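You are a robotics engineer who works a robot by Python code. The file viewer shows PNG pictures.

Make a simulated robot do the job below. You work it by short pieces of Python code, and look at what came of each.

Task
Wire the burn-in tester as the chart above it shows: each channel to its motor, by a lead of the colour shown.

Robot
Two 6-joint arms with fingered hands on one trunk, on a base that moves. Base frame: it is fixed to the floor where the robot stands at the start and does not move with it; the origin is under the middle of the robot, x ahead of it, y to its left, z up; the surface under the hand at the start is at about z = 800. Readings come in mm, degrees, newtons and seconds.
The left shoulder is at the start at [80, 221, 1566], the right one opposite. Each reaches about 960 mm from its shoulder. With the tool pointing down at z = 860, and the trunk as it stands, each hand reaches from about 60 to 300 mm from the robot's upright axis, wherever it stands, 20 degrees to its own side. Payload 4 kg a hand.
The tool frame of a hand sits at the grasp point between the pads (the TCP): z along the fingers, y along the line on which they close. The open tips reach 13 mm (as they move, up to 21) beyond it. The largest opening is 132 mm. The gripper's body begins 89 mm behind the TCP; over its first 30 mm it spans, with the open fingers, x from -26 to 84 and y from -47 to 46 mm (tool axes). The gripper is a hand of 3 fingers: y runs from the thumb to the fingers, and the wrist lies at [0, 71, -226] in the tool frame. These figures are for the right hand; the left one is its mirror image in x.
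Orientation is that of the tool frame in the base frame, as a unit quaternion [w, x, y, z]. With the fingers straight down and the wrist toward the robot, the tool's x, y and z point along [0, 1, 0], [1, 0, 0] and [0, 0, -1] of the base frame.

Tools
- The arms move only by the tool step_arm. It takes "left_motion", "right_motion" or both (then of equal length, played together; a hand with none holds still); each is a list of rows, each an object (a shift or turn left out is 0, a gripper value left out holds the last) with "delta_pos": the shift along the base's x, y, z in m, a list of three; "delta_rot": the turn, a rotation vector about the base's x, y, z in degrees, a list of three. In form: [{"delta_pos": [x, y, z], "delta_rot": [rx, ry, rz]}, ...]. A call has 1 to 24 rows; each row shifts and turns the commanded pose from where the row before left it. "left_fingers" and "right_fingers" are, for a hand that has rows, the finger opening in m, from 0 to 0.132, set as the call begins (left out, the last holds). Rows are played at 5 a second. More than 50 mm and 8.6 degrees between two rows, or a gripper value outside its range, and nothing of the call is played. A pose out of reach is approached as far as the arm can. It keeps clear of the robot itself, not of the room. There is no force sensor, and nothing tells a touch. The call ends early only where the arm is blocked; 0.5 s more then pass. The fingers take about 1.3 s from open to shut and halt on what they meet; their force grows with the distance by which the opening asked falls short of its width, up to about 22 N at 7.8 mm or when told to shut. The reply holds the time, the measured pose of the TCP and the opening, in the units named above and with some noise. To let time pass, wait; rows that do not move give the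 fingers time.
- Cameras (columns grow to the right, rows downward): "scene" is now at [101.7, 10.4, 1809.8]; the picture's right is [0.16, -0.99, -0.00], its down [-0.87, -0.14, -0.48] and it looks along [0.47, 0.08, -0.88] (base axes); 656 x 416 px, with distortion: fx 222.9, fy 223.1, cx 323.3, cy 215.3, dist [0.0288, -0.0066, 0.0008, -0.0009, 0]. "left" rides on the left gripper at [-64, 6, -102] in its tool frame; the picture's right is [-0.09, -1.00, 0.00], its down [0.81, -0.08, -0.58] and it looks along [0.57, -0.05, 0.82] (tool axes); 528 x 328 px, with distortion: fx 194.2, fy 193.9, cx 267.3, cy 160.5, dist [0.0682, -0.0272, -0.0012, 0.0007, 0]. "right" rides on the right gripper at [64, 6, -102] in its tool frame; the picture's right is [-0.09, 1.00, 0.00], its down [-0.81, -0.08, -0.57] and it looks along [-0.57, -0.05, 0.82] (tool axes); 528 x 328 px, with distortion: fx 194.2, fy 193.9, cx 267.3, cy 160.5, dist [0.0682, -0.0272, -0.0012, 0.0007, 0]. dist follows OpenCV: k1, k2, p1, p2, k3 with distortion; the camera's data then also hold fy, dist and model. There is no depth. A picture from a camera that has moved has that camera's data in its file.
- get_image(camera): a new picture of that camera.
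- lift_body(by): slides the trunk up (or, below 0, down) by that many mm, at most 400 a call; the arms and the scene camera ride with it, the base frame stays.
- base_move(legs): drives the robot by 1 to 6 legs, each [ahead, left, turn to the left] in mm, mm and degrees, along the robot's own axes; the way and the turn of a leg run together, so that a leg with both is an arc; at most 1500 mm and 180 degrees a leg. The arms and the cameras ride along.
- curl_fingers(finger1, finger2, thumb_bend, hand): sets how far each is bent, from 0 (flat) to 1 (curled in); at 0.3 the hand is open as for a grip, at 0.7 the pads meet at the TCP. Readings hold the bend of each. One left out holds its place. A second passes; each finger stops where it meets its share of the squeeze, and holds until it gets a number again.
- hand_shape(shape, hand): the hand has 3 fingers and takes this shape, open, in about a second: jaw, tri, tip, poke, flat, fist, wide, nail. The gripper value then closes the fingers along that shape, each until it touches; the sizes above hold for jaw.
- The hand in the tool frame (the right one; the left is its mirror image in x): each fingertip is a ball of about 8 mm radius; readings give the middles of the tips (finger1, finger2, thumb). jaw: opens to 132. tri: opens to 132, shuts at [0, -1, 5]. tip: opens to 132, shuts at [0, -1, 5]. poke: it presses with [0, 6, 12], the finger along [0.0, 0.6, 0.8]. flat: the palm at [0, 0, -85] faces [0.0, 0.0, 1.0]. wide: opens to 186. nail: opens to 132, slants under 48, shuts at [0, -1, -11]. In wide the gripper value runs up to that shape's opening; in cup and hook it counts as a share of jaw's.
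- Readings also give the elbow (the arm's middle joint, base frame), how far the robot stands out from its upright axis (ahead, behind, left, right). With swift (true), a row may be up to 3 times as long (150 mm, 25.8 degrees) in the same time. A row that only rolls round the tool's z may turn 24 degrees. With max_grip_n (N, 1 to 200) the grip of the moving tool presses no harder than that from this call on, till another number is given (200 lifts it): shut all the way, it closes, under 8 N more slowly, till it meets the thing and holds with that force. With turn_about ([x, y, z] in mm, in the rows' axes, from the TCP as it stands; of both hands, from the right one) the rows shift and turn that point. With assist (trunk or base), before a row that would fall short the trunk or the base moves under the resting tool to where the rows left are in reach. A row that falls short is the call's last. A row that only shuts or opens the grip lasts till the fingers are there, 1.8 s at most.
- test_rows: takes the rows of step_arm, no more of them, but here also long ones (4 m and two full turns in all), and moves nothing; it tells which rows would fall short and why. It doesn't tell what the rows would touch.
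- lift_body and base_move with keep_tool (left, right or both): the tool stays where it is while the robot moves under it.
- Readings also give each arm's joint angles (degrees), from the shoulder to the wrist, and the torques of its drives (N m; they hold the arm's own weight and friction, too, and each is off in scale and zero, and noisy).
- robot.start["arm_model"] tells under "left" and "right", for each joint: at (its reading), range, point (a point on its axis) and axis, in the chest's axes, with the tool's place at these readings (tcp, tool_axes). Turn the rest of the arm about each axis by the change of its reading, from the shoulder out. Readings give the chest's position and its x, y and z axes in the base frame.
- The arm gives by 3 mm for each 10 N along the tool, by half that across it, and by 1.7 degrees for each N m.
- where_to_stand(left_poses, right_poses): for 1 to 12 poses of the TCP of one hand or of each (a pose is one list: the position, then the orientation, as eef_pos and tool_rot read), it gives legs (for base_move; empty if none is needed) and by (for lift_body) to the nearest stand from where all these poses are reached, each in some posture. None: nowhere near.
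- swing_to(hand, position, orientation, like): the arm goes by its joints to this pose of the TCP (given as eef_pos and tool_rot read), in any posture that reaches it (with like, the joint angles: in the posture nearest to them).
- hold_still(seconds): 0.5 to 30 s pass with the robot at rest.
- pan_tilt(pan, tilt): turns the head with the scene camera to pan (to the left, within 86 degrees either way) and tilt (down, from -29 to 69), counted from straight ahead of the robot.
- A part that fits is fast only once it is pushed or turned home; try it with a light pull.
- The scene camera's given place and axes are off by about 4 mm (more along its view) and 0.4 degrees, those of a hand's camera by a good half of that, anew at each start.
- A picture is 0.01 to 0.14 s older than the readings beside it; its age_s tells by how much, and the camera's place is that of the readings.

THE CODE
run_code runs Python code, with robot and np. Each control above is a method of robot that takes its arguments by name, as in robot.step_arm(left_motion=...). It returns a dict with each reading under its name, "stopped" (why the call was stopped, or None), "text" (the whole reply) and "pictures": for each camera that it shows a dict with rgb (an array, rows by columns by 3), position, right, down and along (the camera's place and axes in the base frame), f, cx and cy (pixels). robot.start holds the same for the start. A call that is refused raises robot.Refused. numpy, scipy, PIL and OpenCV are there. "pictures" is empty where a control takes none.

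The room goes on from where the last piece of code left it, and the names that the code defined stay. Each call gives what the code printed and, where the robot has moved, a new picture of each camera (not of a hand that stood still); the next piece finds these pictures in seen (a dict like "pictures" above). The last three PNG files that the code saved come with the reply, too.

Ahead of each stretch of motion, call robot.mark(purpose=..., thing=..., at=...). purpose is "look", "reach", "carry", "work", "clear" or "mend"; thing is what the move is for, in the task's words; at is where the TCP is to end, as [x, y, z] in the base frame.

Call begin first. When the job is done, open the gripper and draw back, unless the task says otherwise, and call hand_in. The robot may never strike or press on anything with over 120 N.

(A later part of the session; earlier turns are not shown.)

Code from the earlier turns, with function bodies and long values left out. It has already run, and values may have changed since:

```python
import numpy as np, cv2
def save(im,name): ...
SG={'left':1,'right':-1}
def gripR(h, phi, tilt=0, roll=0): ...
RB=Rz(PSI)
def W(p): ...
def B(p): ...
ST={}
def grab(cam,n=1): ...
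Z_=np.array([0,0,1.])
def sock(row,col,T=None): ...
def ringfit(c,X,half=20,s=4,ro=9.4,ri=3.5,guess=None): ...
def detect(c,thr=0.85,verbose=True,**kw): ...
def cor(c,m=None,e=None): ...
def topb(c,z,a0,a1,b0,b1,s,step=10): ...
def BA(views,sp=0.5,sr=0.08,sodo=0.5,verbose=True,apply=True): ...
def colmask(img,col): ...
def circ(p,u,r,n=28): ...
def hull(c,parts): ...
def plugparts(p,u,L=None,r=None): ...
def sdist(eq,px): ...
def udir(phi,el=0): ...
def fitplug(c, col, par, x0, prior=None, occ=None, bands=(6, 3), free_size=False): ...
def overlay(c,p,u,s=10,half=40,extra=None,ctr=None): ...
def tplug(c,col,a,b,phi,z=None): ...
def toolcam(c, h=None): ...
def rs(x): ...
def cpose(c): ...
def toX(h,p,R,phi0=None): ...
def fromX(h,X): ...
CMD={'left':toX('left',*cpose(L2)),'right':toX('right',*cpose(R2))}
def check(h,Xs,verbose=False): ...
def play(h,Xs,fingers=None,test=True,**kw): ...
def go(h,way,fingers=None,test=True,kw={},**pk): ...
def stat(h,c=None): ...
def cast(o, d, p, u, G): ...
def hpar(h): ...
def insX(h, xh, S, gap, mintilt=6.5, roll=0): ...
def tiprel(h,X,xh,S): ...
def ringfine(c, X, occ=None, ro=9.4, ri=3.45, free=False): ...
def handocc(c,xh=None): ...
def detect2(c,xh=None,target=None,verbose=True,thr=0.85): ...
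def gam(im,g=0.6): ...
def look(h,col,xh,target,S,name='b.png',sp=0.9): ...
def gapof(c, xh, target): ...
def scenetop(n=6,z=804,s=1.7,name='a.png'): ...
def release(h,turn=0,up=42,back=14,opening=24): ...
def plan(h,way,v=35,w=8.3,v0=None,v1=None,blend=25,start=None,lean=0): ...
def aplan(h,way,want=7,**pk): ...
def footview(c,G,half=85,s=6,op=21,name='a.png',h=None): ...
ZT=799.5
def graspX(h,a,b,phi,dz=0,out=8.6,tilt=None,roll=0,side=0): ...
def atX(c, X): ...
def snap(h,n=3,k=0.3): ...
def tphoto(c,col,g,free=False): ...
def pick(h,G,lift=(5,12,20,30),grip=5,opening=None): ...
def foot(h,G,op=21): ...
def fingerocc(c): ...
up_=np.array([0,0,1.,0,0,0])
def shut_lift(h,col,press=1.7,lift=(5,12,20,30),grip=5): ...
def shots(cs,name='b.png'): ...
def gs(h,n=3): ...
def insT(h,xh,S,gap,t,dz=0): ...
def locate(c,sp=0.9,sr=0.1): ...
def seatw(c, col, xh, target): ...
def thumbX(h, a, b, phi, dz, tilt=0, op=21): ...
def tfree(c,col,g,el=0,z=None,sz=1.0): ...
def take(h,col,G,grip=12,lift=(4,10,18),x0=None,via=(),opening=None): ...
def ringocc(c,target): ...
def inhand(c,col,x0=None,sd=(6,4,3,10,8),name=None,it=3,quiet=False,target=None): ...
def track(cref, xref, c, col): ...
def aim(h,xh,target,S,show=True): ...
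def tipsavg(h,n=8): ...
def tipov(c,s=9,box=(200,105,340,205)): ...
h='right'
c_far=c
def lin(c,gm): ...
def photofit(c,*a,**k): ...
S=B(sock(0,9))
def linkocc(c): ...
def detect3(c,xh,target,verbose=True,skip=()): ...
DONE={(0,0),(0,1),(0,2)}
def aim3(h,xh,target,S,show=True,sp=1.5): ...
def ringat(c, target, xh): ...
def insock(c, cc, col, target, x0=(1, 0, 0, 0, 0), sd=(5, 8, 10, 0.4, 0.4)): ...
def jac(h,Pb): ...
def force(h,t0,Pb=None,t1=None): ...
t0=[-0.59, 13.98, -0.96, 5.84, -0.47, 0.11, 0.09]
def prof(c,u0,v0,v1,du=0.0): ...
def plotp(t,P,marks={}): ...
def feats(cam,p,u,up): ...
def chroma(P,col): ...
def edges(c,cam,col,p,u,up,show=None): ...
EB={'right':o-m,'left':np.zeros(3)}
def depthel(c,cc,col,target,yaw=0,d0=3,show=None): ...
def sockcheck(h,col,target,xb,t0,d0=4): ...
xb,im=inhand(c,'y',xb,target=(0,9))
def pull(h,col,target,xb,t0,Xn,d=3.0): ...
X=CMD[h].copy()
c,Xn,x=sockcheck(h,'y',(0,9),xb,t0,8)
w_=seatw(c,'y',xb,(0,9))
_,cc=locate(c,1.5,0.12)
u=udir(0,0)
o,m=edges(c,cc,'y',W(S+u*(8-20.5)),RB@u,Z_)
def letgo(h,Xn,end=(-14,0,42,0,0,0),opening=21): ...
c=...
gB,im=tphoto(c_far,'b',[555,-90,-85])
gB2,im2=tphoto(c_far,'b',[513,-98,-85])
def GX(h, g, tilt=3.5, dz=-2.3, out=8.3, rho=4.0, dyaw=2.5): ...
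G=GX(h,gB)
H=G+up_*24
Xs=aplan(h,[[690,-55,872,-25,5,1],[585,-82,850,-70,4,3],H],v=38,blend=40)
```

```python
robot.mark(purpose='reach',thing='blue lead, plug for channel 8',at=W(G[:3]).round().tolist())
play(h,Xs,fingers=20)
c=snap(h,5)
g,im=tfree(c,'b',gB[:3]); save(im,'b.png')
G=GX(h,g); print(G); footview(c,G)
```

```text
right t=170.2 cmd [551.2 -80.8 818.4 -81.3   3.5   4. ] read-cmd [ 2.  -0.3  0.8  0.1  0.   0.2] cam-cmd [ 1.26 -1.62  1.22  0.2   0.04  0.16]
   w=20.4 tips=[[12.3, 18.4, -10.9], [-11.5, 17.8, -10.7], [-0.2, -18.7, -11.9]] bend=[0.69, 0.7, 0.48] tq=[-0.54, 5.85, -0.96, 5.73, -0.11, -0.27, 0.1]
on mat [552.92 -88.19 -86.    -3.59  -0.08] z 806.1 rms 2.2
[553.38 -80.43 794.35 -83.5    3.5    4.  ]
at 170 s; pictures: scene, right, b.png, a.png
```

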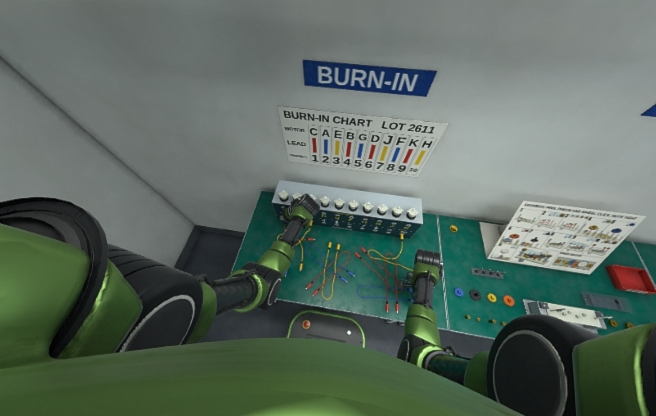

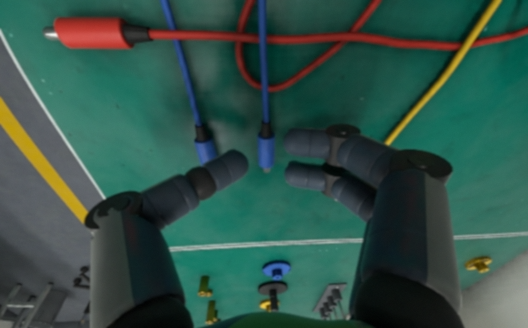

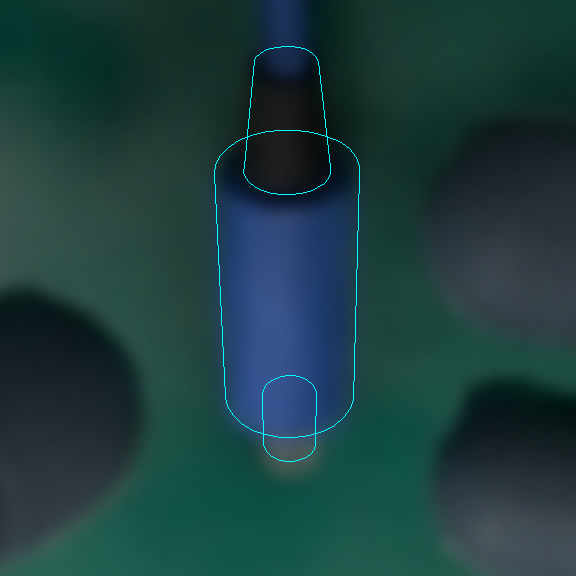

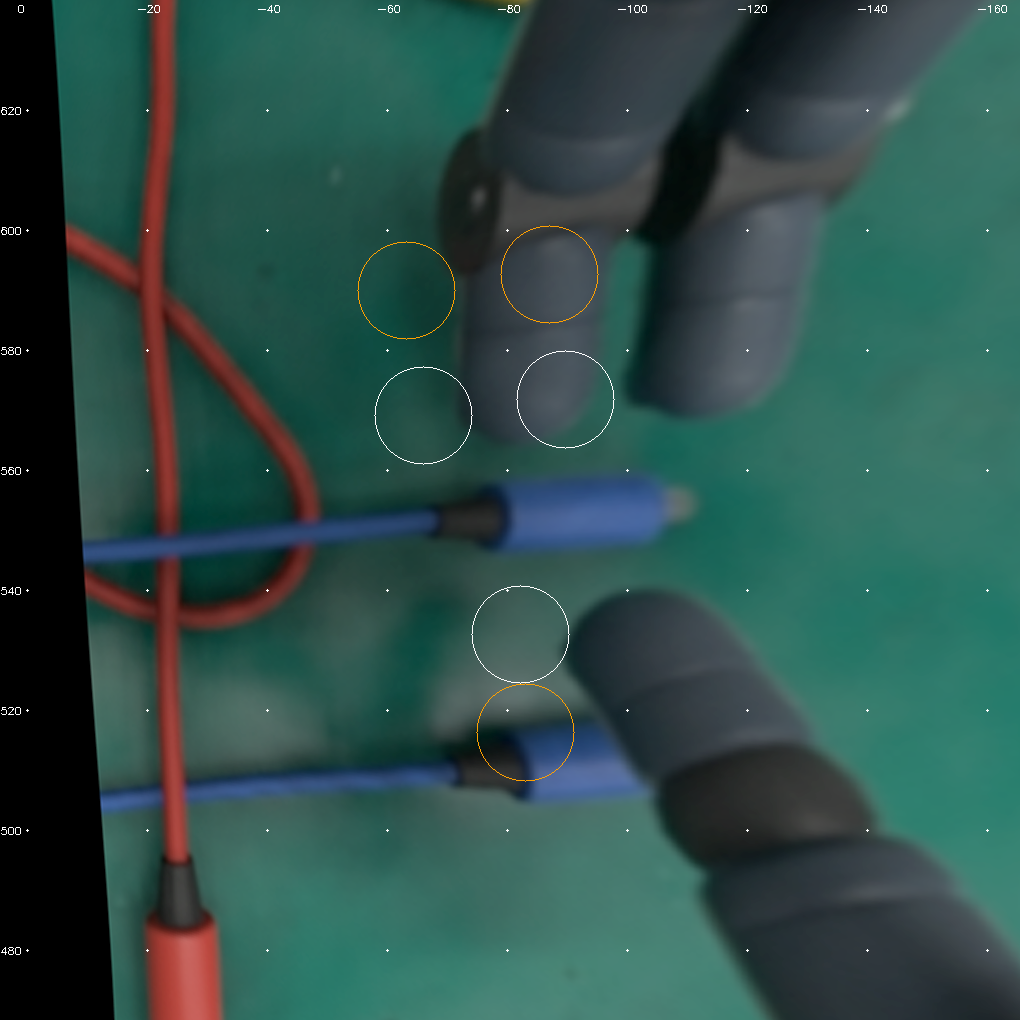

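```python
G=GX(h,g,tilt=1.5,rho=3.0); print(G)
XH,cs=take(h,'b',G,grip=14)
```

```text
[553.16 -80.08 794.09 -83.5    1.5    3.  ]
right t=171.6 cmd [553.2 -80.1 794.1 -83.5   1.5   3. ] read-cmd [-0.4 -0.1  4.4 -0.1 -0.2 -0.2] cam-cmd [-1.59 -0.7   3.9  -0.07 -0.3  -0.29]
   w=21.4 tips=[[12.3, 18.4, -10.9], [-11.5, 17.8, -10.7], [-0.4, -18.0, -13.0]] bend=[0.69, 0.7, 0.48] tq=[-1.2, 7.55, -0.77, 4.01, 0.36, 1.07, 0.12]
right t=172.8 cmd [553.2 -80.1 794.1 -83.5   1.5   3. ] read-cmd [ 0.4 -0.4  0.9 -0.1 -0.1  0. ] cam-cmd [ 0.74 -0.62  1.26 -0.06 -0.25 -0.04]
   w=9.1 tips=[[12.2, 10.6, -12.2], [-12.3, 11.1, -10.7], [-0.3, -12.0, -15.0]] bend=[0.74, 0.73, 0.54] tq=[-0.96, 7.01, -0.81, 4.73, 0.07, 0.37, 0.2]
right t=174.0 cmd [553.2 -80.1 812.1 -83.5   1.5   3. ] read-cmd [ 0.3 -0.4  0.1 -0.1 -0.1  0.2] cam-cmd [ 0.51 -0.94 -0.68 -0.08 -0.2   0.09]
   w=8.2 tips=[[11.2, 9.5, -11.5], [-12.3, 11.1, -10.7], [0.8, -11.8, -13.7]] bend=[0.74, 0.73, 0.54] tq=[-0.89, 6.3, -0.84, 5.67, -0.17, -0.47, 0.02]
inhand [10.08 -1.36 -8.76 -5.36  2.  ] rms 3.0
inhand [ 9.88 -1.27 -8.09 -5.46  3.17] rms 3.2
at 174 s; pictures: scene, right, b.png
```

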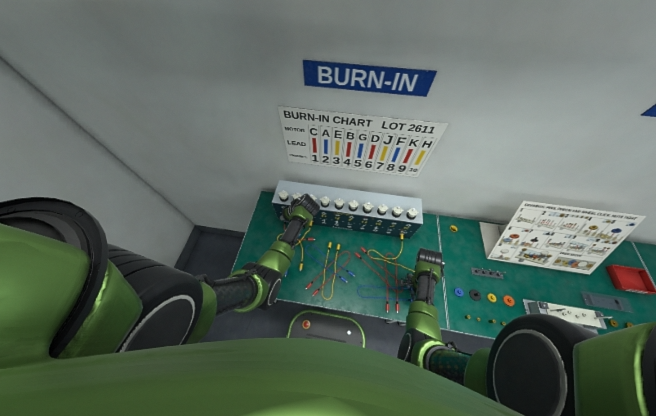

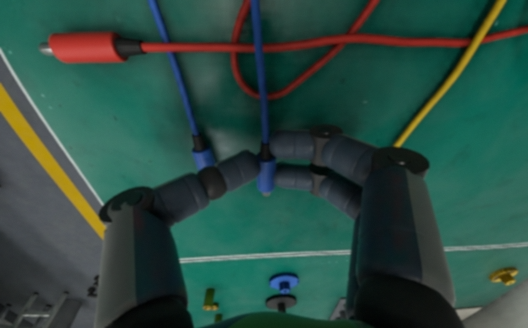

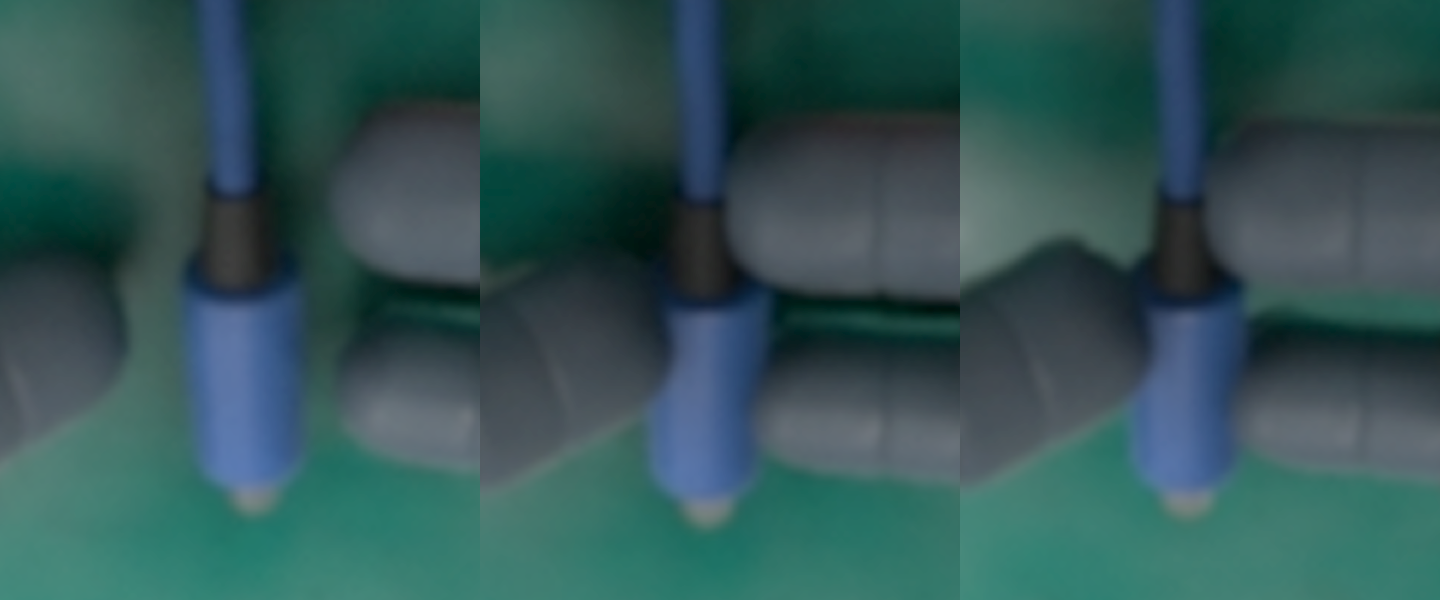

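```python
def truepose(xh,bias,dzt=0,h='right'):
    # keep the pin tip's ray, move it dzt along z, and add the pitch bias about the tip
    p,u=hpar(h)(xh); tip=p+u*20.5; o=toolcam({'name':h,'position':0,'right':0,'down':0,'along':0})['position']; d=tip-o
    tip=tip+d/d[2]*dzt; x=np.array(xh,float); x[4]+=bias; _,u2=hpar(h)(x); p2=tip-u2*20.5
    x[:3]=[SG[h]*p2[0],p2[1],p2[2]]; return x
XT=truepose(XH,2.0,-0.3); print(XT)
TG=(0,7); S=B(sock(*TG)); T0=5.2; col='b'
F=insT(h,XT,S,6,T0,0.4); print(F)
way=[[556,-80,828,-82,2,3],[612,-66,838,-62,3,2],[676,-33,838,-38,4,1],[724,23,837,-16,5,0],[741,80,833,F[3],T0,0],F]
Xs=aplan(h,way,v=30,blend=35); print(Xs.round(0))
robot.mark(purpose='carry',thing='blue plug to channel 8',at=W(F[:3]).round().tolist())
play(h,Xs)
c,Xn=aim3(h,XT,TG,S); xb,im=inhand(c,col,XH,target=TG); t0=list(ST[h+'_joint torques']); shots((cs[2],c),'a.png')
```

```text
[ 9.64 -1.25 -9.11 -5.46  5.17]
[758.53  88.19 829.98   5.55   5.2    0.  ]
plan rows 13 lean 0 margin 8.3
[[553. -80. 812. -84.   2.   3.]
 [561. -79. 827. -80.   2.   3.]
 [583. -73. 833. -72.   2.   3.]
 [606. -67. 836. -64.   3.   2.]
 [628. -58. 838. -56.   3.   2.]
 [649. -47. 838. -48.   4.   1.]
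 [670. -34. 838. -40.   4.   1.]
 [689. -17. 838. -32.   4.   1.]
 [706.   3. 837. -24.   5.   0.]
 [721.  23. 837. -16.   5.   0.]
 [730.  44. 835.  -8.   5.   0.]
 [737.  66. 834.   0.   5.   0.]
 [747.  83. 832.   5.   5.   0.]
 [759.  88. 830.   6.   5.   0.]]
right t=177.1 cmd [758.5  88.2 830.    5.6   5.2   0. ] read-cmd [ 0.7  1.3 -0.9 -0.1 -0.3 -0.1] cam-cmd [ 0.83  1.77 -1.74  0.03 -0.31 -0.08]
   w=8.1 tips=[[11.2, 9.5, -11.5], [-12.3, 11.1, -10.7], [0.8, -11.8, -13.7]] bend=[0.74, 0.73, 0.54] tq=[-1.04, 14.24, -0.88, 5.81, -0.37, -0.05, 0.15]
rings [(0, 6), (0, 8)] actual-cmd [ 0.39  1.93 -0.71  0.04 -0.3  -0.08] tip [-5.56  1.96 -0.46] [ 0.15 -0.29]
inhand [ 8.83  0.06 -6.62 -2.05  8.59] rms 2.7
at 177 s; pictures: scene, right, b.png, a.png
```

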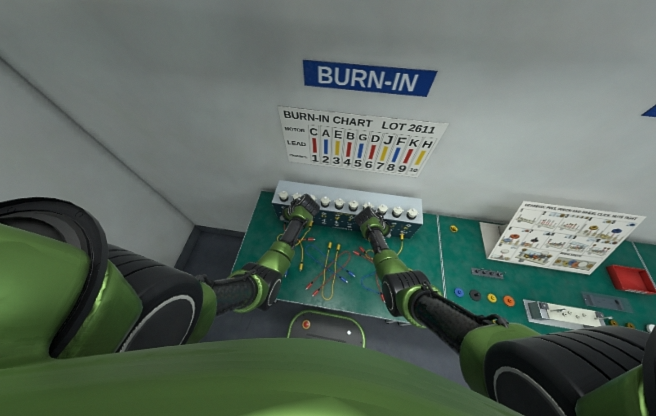

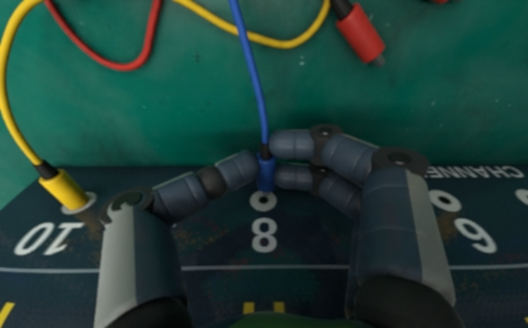

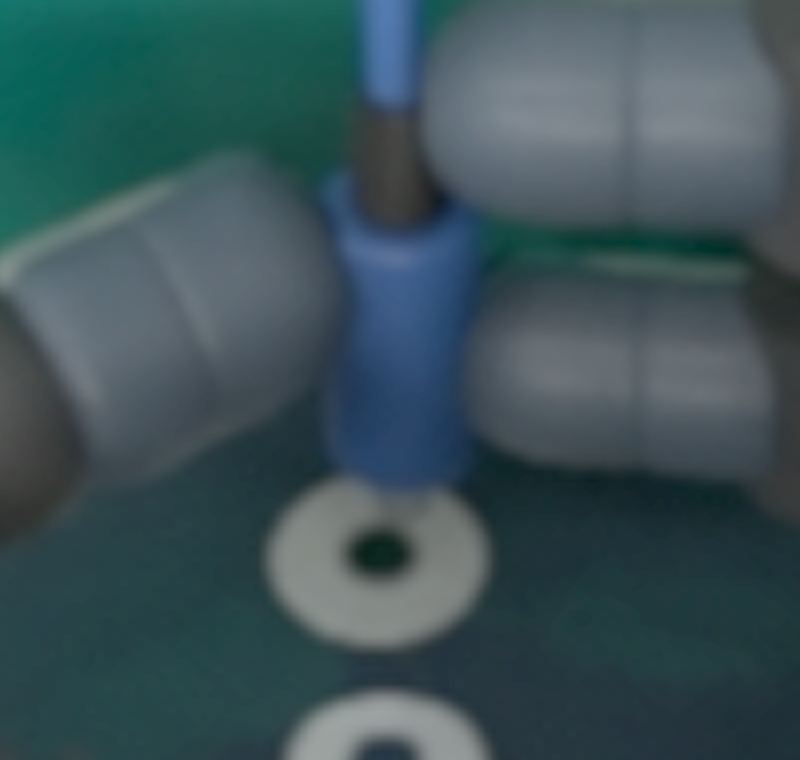

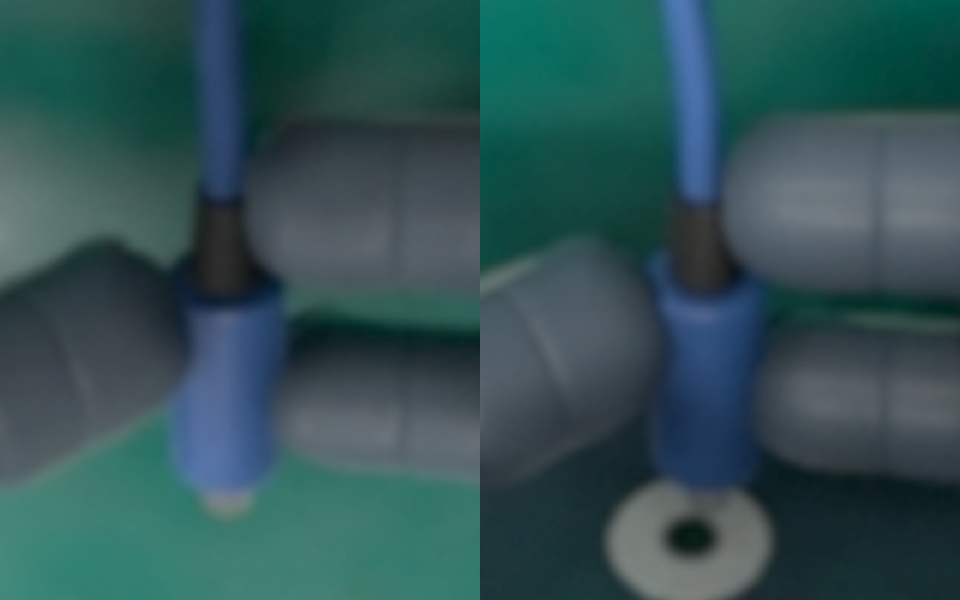

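```python
CMD[h]=np.r_[Xn[:3],CMD[h][3:]+0.8*(Xn-CMD[h])[3:]]
S2_=S+[0,-0.1,0]
robot.mark(purpose='work',thing='blue plug into channel 8',at=W(insT(h,XT,S,-8,T0)[:3]).round().tolist())
play(h,[CMD[h]]+[insT(h,XT,S2_,g_,T0,d_) for g_,d_ in ((3,0.4),(1,0.4),(-1,0.5),(-3.5,1.1))],test=False)
c,Xn,x=sockcheck(h,col,TG,XT,t0,2); print(tiprel(h,Xn,XT,S)); shots((cs[2],c),'a.png')
```

```text
right t=178.4 cmd [768.   88.1 830.7   5.6   5.2   0. ] read-cmd [-1.2 -1.1 -0.9  0.1  0.2  0.1] cam-cmd [-0.7  -1.54 -0.23  0.05  0.17 -0.07]
   w=7.6 tips=[[11.2, 9.5, -11.5], [-12.3, 11.2, -10.4], [0.8, -11.8, -13.7]] bend=[0.74, 0.73, 0.54] tq=[0.21, 16.87, -0.89, 6.51, -0.94, 0.39, 0.33]
rings [(0, 6), (0, 8)] actual [766.5  87.4 830.5   5.6   5.4  -0. ] -cmd [-1.5 -0.7 -0.1  0.   0.2 -0. ]
force by hand [ 3.3 -1.6 -0.5] resid [-0.22 -0.91  0.18  0.05 -0.07  0.12]
edges: depth 1.7 el -1.6 resid [-0.15  0.2  -0.03]
(array([ 1.94, -0.81,  1.05]), array([0.14, 0.18]))
at 178 s; pictures: scene, right, b.png, a.png
```

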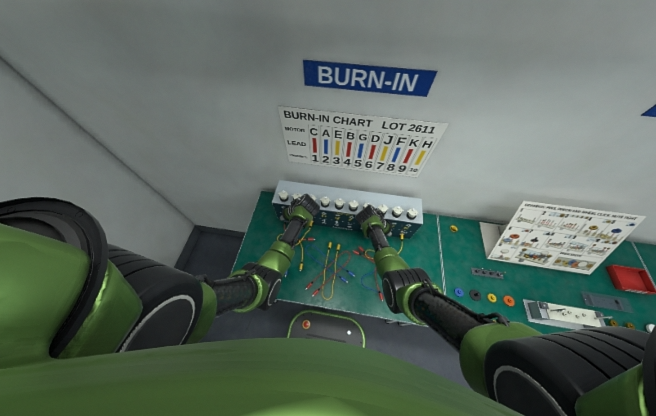

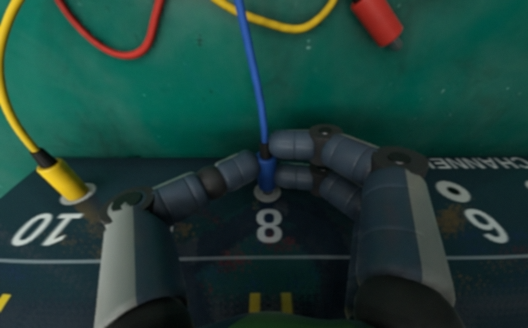

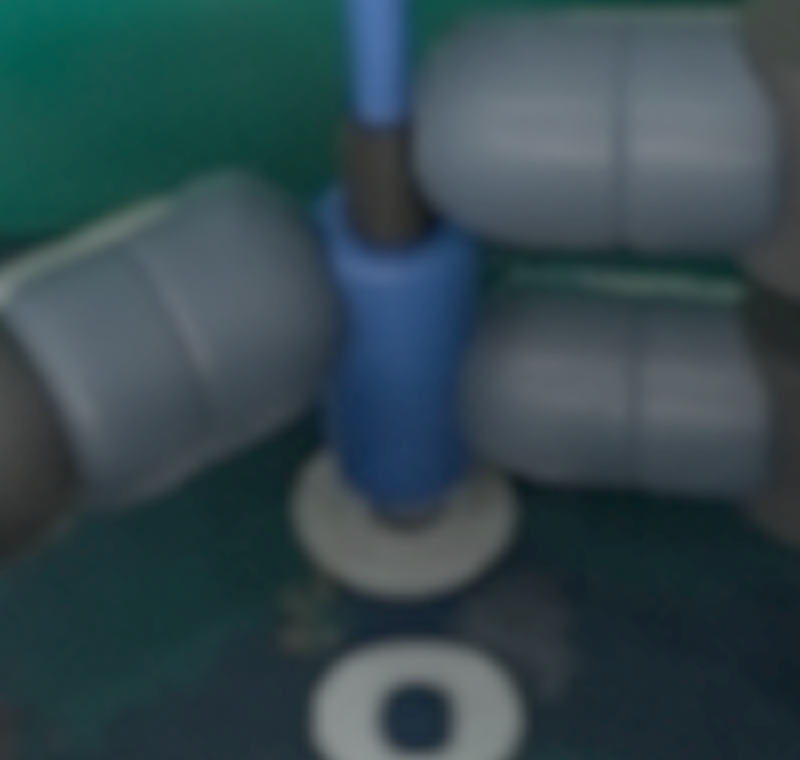

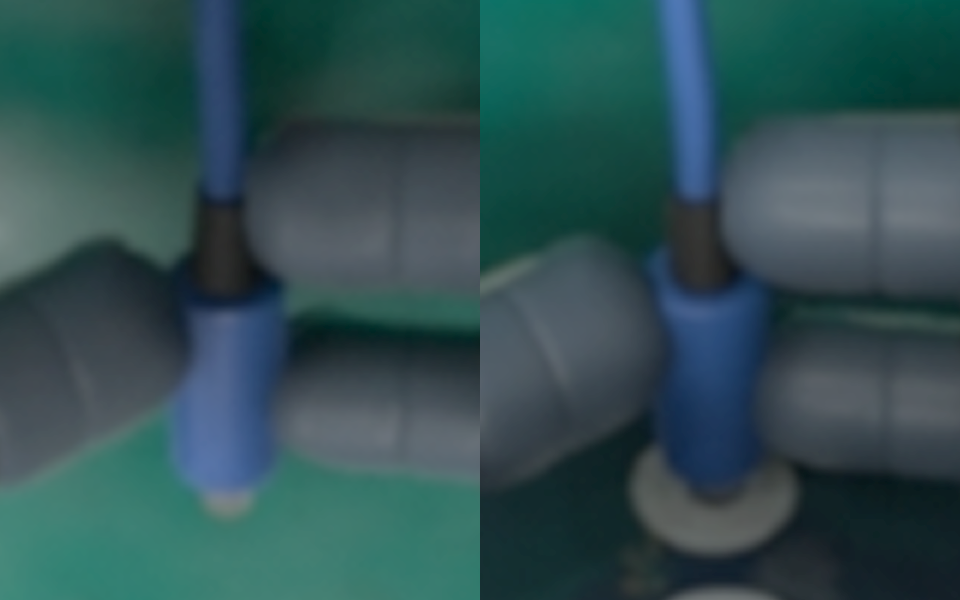

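```python
S2_=S+[0,0.7,0]
play(h,[CMD[h]]+[insT(h,XT,S2_,g_,T0,d_) for g_,d_ in ((-5,1.1),(-7.5,1.2),(-10,1.3))],test=False)
c,Xn,x=sockcheck(h,col,TG,XT,t0,6); print(tiprel(h,Xn,XT,S))
```

```text
right t=179.3 cmd [774.5  88.9 830.9   5.6   5.2   0. ] read-cmd [-4.2 -2.7 -0.6 -0.   0.  -0.1] cam-cmd [-4.67 -2.54 -0.43  0.03  0.01 -0.11]
   w=7.5 tips=[[11.2, 9.5, -11.5], [-12.3, 11.2, -10.4], [0.8, -11.8, -13.7]] bend=[0.74, 0.73, 0.54] tq=[0.32, 20.8, -0.81, 8.48, -1.37, 1.38, 0.89]
rings [(0, 6), (0, 8)] actual [769.7  87.3 830.5   5.6   5.2  -0.1] -cmd [-4.8 -1.6 -0.4  0.   0.  -0.1]
force by hand [ 9.  -1.5 -0.6] resid [-0.   -0.9   0.32  0.02 -0.02  0.04]
edges: depth 2.2 el -9.1 resid [-2.4   3.27 -0.66]
(array([ 5.18, -0.88,  0.91]), array([0.14, 0.03]))
at 179 s; pictures: scene, right, b.png
```

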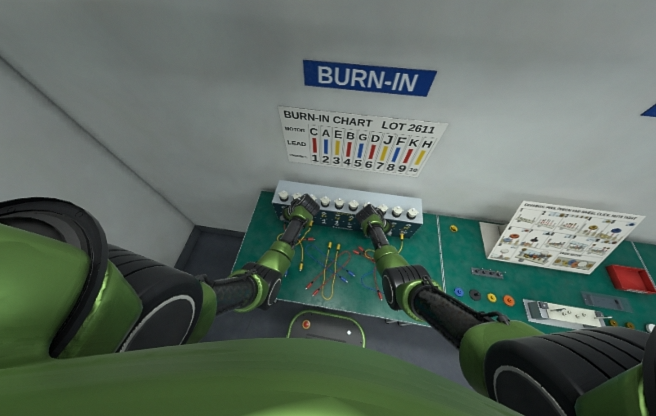

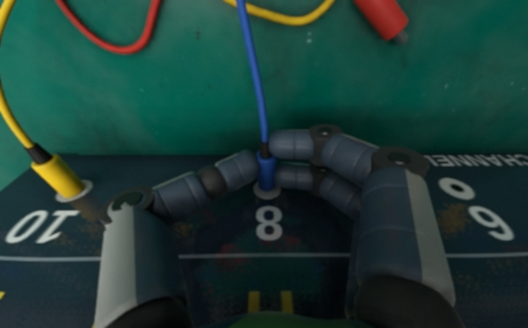

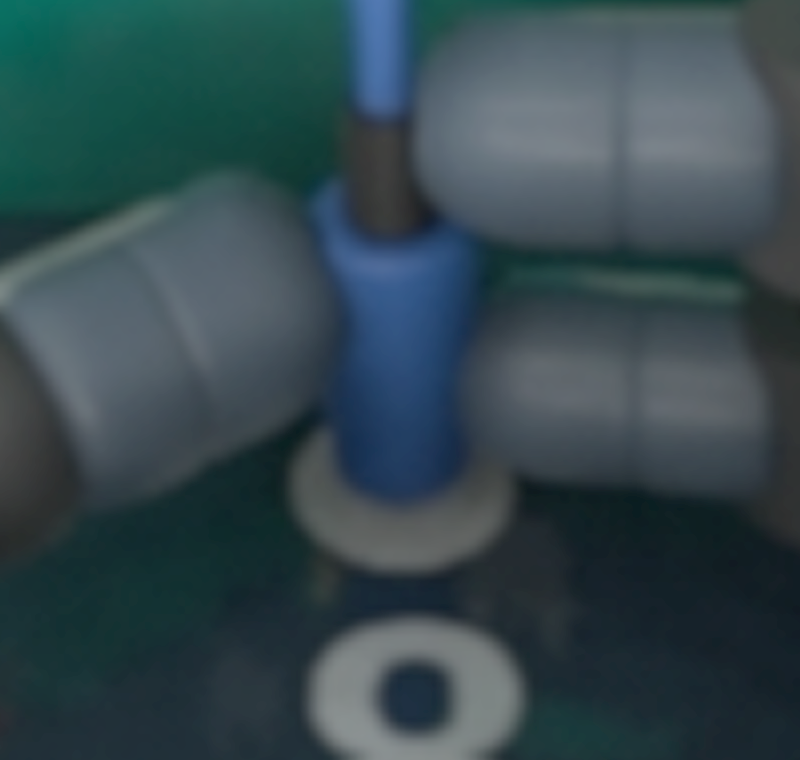

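```python
S2_=S+[0,1.9,0]
play(h,[CMD[h],insT(h,XT,S2_,-10.5,T0,1.1),insT(h,XT,S2_,-12.5,T0,1.1),insT(h,XT,S2_+[0,.2,0],-14.5,T0,1.3)],test=False)
c,Xn,x=sockcheck(h,col,TG,XT,t0,7); print(tiprel(h,Xn,XT,S)); seatw(c,col,XH,TG)
```

```text
right t=180.5 cmd [779.   90.3 830.9   5.6   5.2   0. ] read-cmd [-4.2 -3.3 -1.6 -0.1  0.  -0.1] cam-cmd [-4.72 -2.53 -2.14 -0.01 -0.07 -0.07]
   w=7.8 tips=[[11.2, 9.5, -11.5], [-11.3, 10.7, -11.1], [0.8, -11.8, -13.7]] bend=[0.74, 0.73, 0.54] tq=[-0.13, 22.43, -0.95, 9.09, -1.28, 1.74, 1.0]
rings [(0, 6), (0, 8)] actual [773.9  88.3 829.6   5.5   5.1   0. ] -cmd [-5.1 -2.  -1.3 -0.1 -0.1  0. ]
force by hand [10.3 -0.4 -0.4] resid [-0.06 -1.28  0.44 -0.01  0.    0.01]
edges: depth 7.7 el -0.8 resid [ 0.12 -0.16  0.03]
(array([9.39, 0.04, 0.01]), array([ 0.03, -0.05]))
ring shows 4.12 mm
at 180 s; pictures: scene, right, b.png
```

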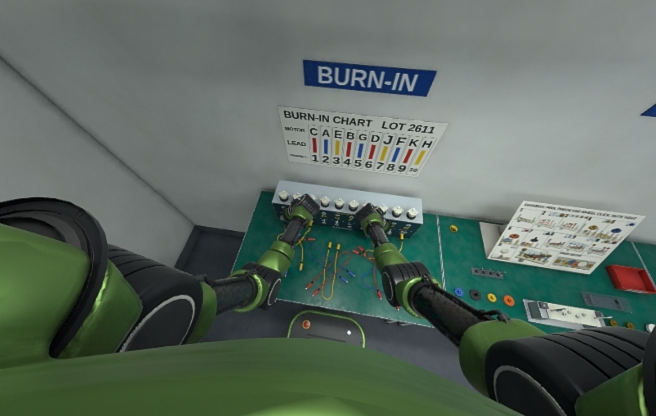

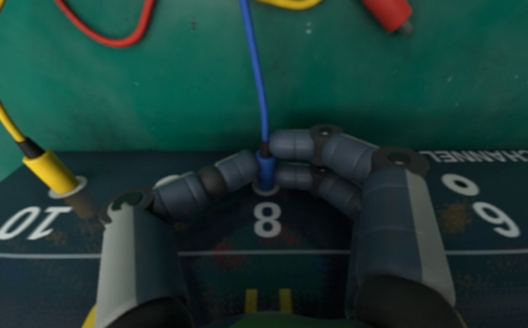

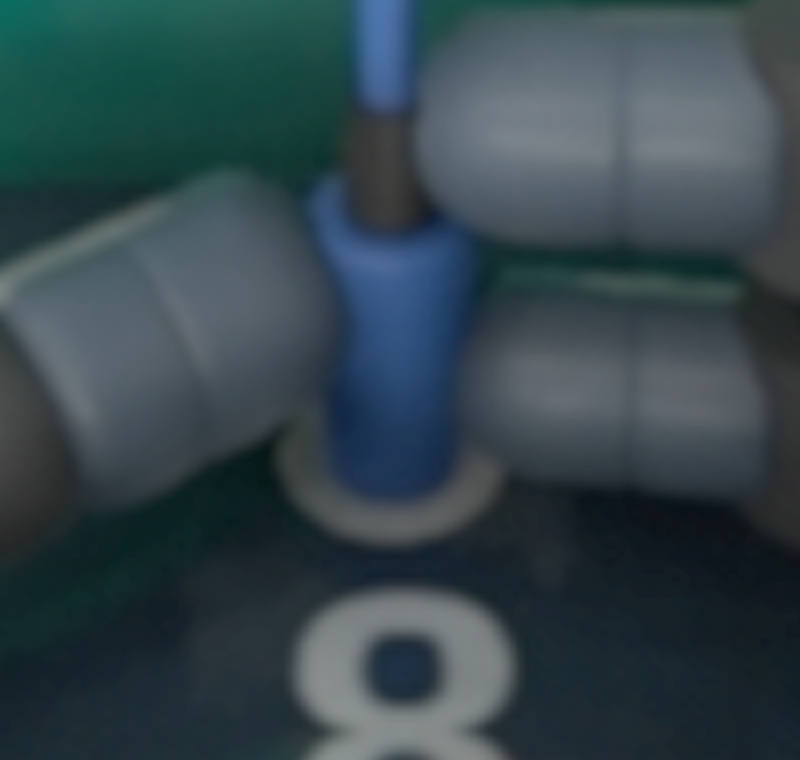

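```python
X=CMD[h].copy(); play(h,[X,X+[2.2,0.5,0.5,0,0,0]],test=False)
c,Xn,x=sockcheck(h,col,TG,XT,t0,8); print(tiprel(h,Xn,XT,S)); seatw(c,col,XH,TG)
```

```text
right t=181.2 cmd [781.2  90.8 831.4   5.6   5.2   0. ] read-cmd [-5.4 -3.3 -2.3 -0.3 -0.1 -0.1] cam-cmd [-4.58 -2.48  0.26  0.01 -0.07 -0.12]
   w=7.8 tips=[[11.2, 9.5, -11.5], [-12.3, 10.1, -11.1], [0.8, -11.8, -13.7]] bend=[0.74, 0.73, 0.54] tq=[-1.12, 24.04, -0.73, 9.9, -1.11, 2.32, 1.19]
rings [(0, 6), (0, 8)] actual [775.3  88.4 830.1   5.5   5.1  -0. ] -cmd [-5.9 -2.5 -1.3 -0.1 -0.1 -0. ]
force by hand [12.2  1.5 -0.6] resid [ 0.1  -1.24  0.53 -0.02  0.04 -0.04]
edges: depth 8.3 el 0.2 resid [ 0.3  -0.39  0.07]
(array([10.77,  0.14,  0.44]), array([ 0.05, -0.08]))
ring shows 3.68 mm
at 181 s; pictures: scene, b.png
```

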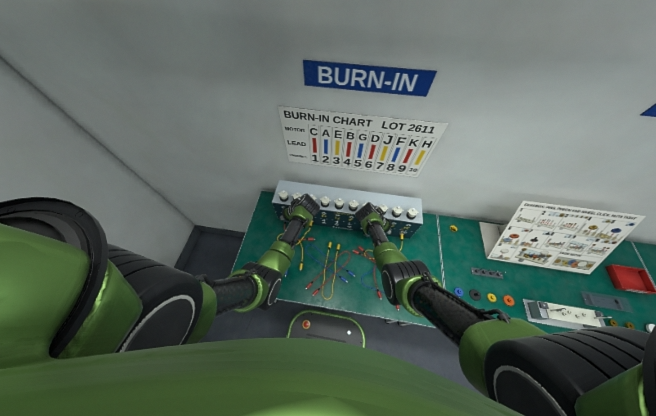

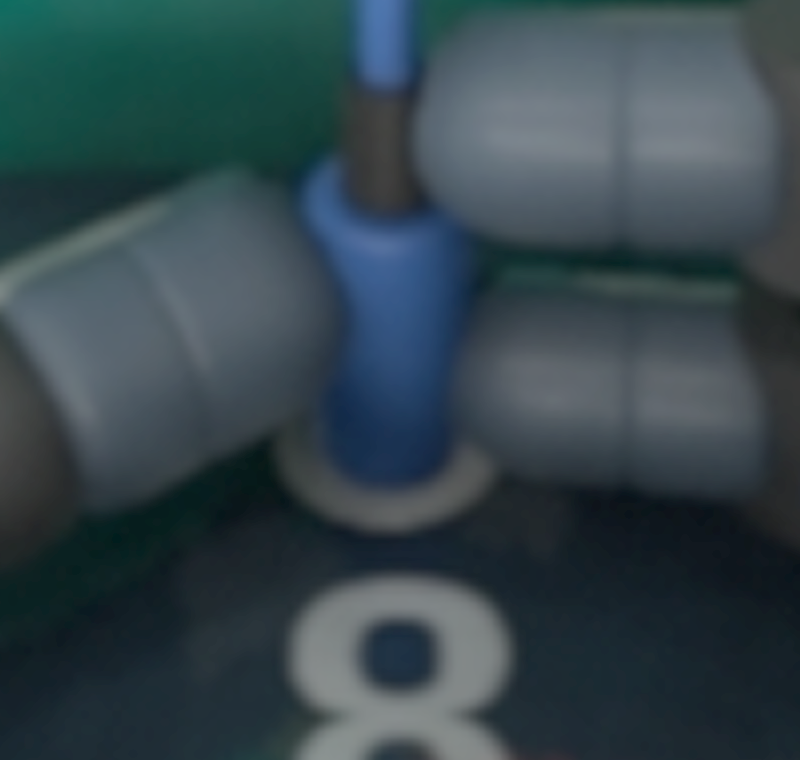

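```python
def ringw(c,cc,col,target):
    # visible width of the ring beyond the plug's shoulder, seated-plug model as the guide
    S=B(sock(*target)); u=udir(0,0); o,m=edges(c,cc,col,W(S+u*(8-20.5)),RB@u,Z_); return o-m
def pull(h,col,target,xb,t0,Xn,d=4.3):
    XP=CMD[h].copy(); XP[0]=Xn[0]-d; XP[1]=Xn[1]; XP[2]=Xn[2]-0.8
    robot.mark(purpose='work',thing='light pull on the plug',at=W(XP[:3]).round().tolist())
    play(h,[CMD[h],(CMD[h]+XP)/2,XP],test=False)
    return sockcheck(h,col,target,xb,t0,8)
x_seat=x
c,Xn,x=pull(h,col,TG,XT,t0,Xn,4.8); w_=seatw(c,col,XH,TG)
if x[0]>7.4:
    DONE.add(TG); letgo(h,Xn,(-22,0,48,-10,0,0)); c=snap(h); cs_=scenetop()
```

```text
right t=182.0 cmd [770.5  88.4 829.3   5.6   5.2   0. ] read-cmd [ 4.3 -1.3  0.7 -0.   0.3 -0. ] cam-cmd [ 6.12 -1.11  0.72  0.02  0.44  0.04]
   w=7.7 tips=[[11.2, 9.5, -11.5], [-12.3, 10.1, -11.1], [0.8, -11.8, -13.7]] bend=[0.74, 0.73, 0.54] tq=[-1.2, 10.79, -0.95, 3.65, 0.09, -0.98, -0.44]
rings [(0, 6), (0, 8)] actual [774.3  88.5 829.8   5.5   5.6   0.1] -cmd [ 3.8  0.1  0.6 -0.   0.4  0.1]
force by hand [-5.6  0.1 -0.1] resid [-0.24 -0.51  0.03  0.04 -0.07  0.11]
edges: depth 8.0 el 0.8 resid [ 0.23 -0.29  0.05]
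ring shows 3.87 mm
right t=183.8 cmd [751.8  88.4 877.8  -4.4   5.2   0. ] read-cmd [ 0.6  0.2  1.5 -0.1  0.3 -0.1] cam-cmd [ 1.75 -1.29  1.76 -0.09  0.28 -0.04]
   w=21.7 tips=[[12.3, 19.4, -10.2], [-12.3, 18.6, -9.3], [-0.1, -20.3, -12.5]] bend=[0.69, 0.69, 0.48] tq=[-0.67, 13.09, -0.87, 6.35, -0.39, -0.18, 0.06]
at 184 s; pictures: scene, right, b.png, a.png
```

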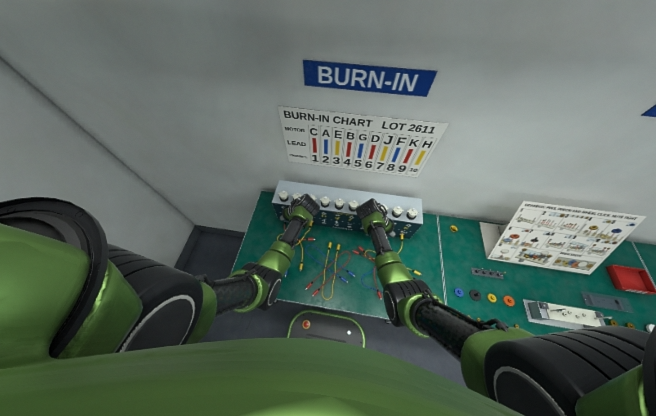

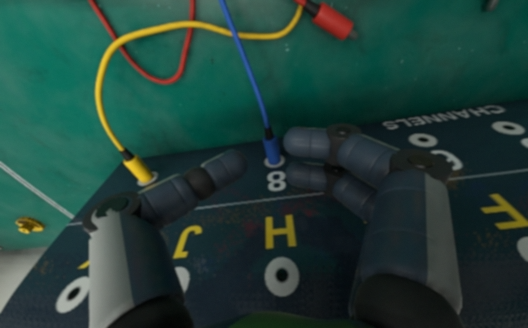

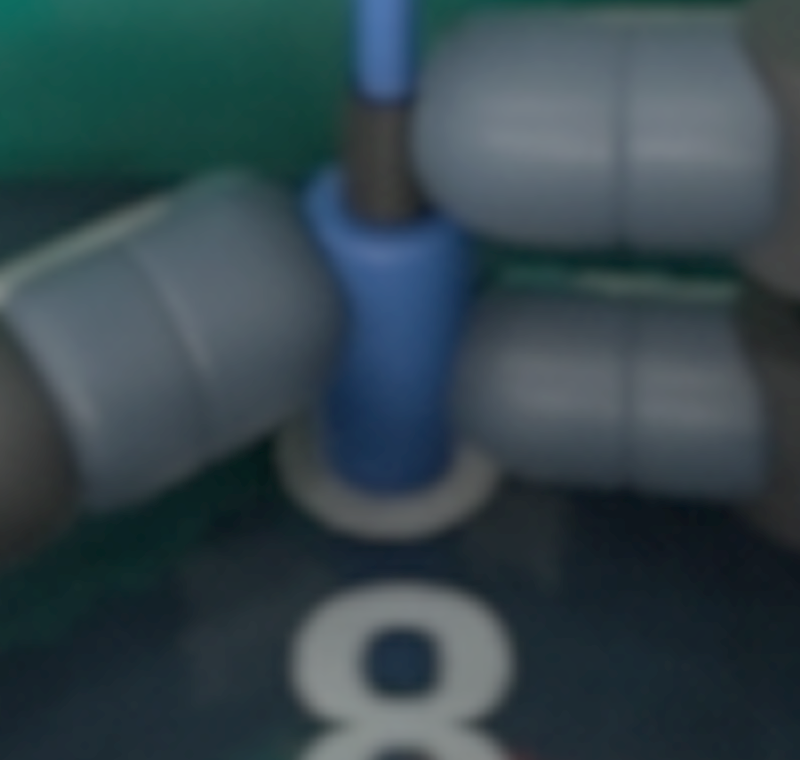

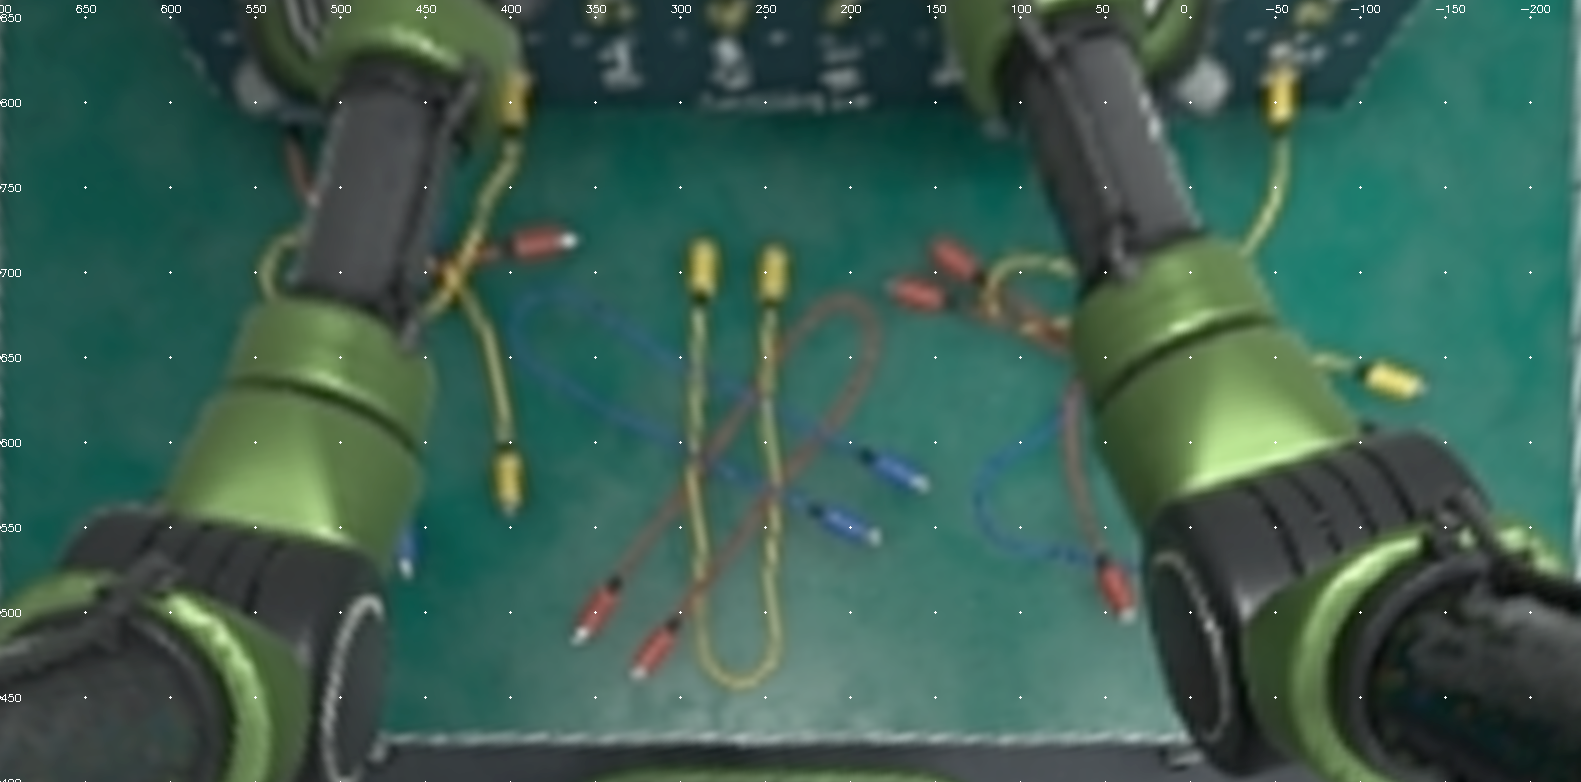

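```python
H=np.array([505,-5,850,-172,3.5,4])
Xs=aplan(h,[[690,50,880,-35,5,1],[560,5,875,-130,4,3],H],v=38,blend=50); print(Xs.round(0))
robot.mark(purpose='reach',thing='red lead, plug for channel 9',at=W([490,-20,795]).round().tolist())
play(h,Xs,fingers=20)
c=snap(h,5); cs_=scenetop(name='b.png')
save(gam(topb(cor(c),805,420,640,-140,140,4,step=20),0.8),'a.png')
```

```text
plan rows 21 lean 14 margin 7.5
[[ 752.   88.  878.   -5.    5.   -0.]
 [ 736.   78.  879.  -13.    5.    1.]
 [ 720.   68.  879.  -20.    5.    3.]
 [ 705.   60.  879.  -28.    5.    6.]
 [ 691.   53.  880.  -36.    5.    8.]
 [ 679.   47.  879.  -44.    5.    9.]
 [ 667.   42.  879.  -52.    5.   11.]
 [ 656.   38.  879.  -60.    5.   13.]
 [ 645.   34.  878.  -68.    5.   14.]
 [ 634.   31.  878.  -76.    5.   15.]
 [ 623.   27.  877.  -84.    4.   16.]
 [ 612.   23.  877.  -92.    4.   16.]
 [ 601.   19.  877. -100.    4.   16.]
 [ 590.   15.  876. -108.    4.   16.]
 [ 579.   12.  875. -116.    4.   15.]
 [ 568.    8.  874. -124.    4.   14.]
 [ 557.    5.  871. -132.    4.   12.]
 [ 547.    3.  868. -140.    4.   11.]
 [ 536.    1.  864. -148.    4.    9.]
 [ 526.   -1.  860. -156.    4.    6.]
 [ 516.   -3.  855. -164.    4.    5.]
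 [ 505.   -5.  850. -172.    4.    4.]]
right t=189.3 cmd [ 505.    -5.   850.  -172.     3.5    4. ] read-cmd [-1.5 -2.6 -0.4  0.2  0.2  0.1] cam-cmd [-1.91 -1.46  0.09  0.38  0.06  0.04]
   w=21.4 tips=[[12.3, 19.4, -10.2], [-11.5, 17.9, -10.9], [-0.1, -20.3, -12.5]] bend=[0.69, 0.7, 0.48] tq=[-0.36, 2.74, -0.93, 5.72, 0.37, -0.18, 0.02]
at 189 s; pictures: scene, right, b.png, a.png
```

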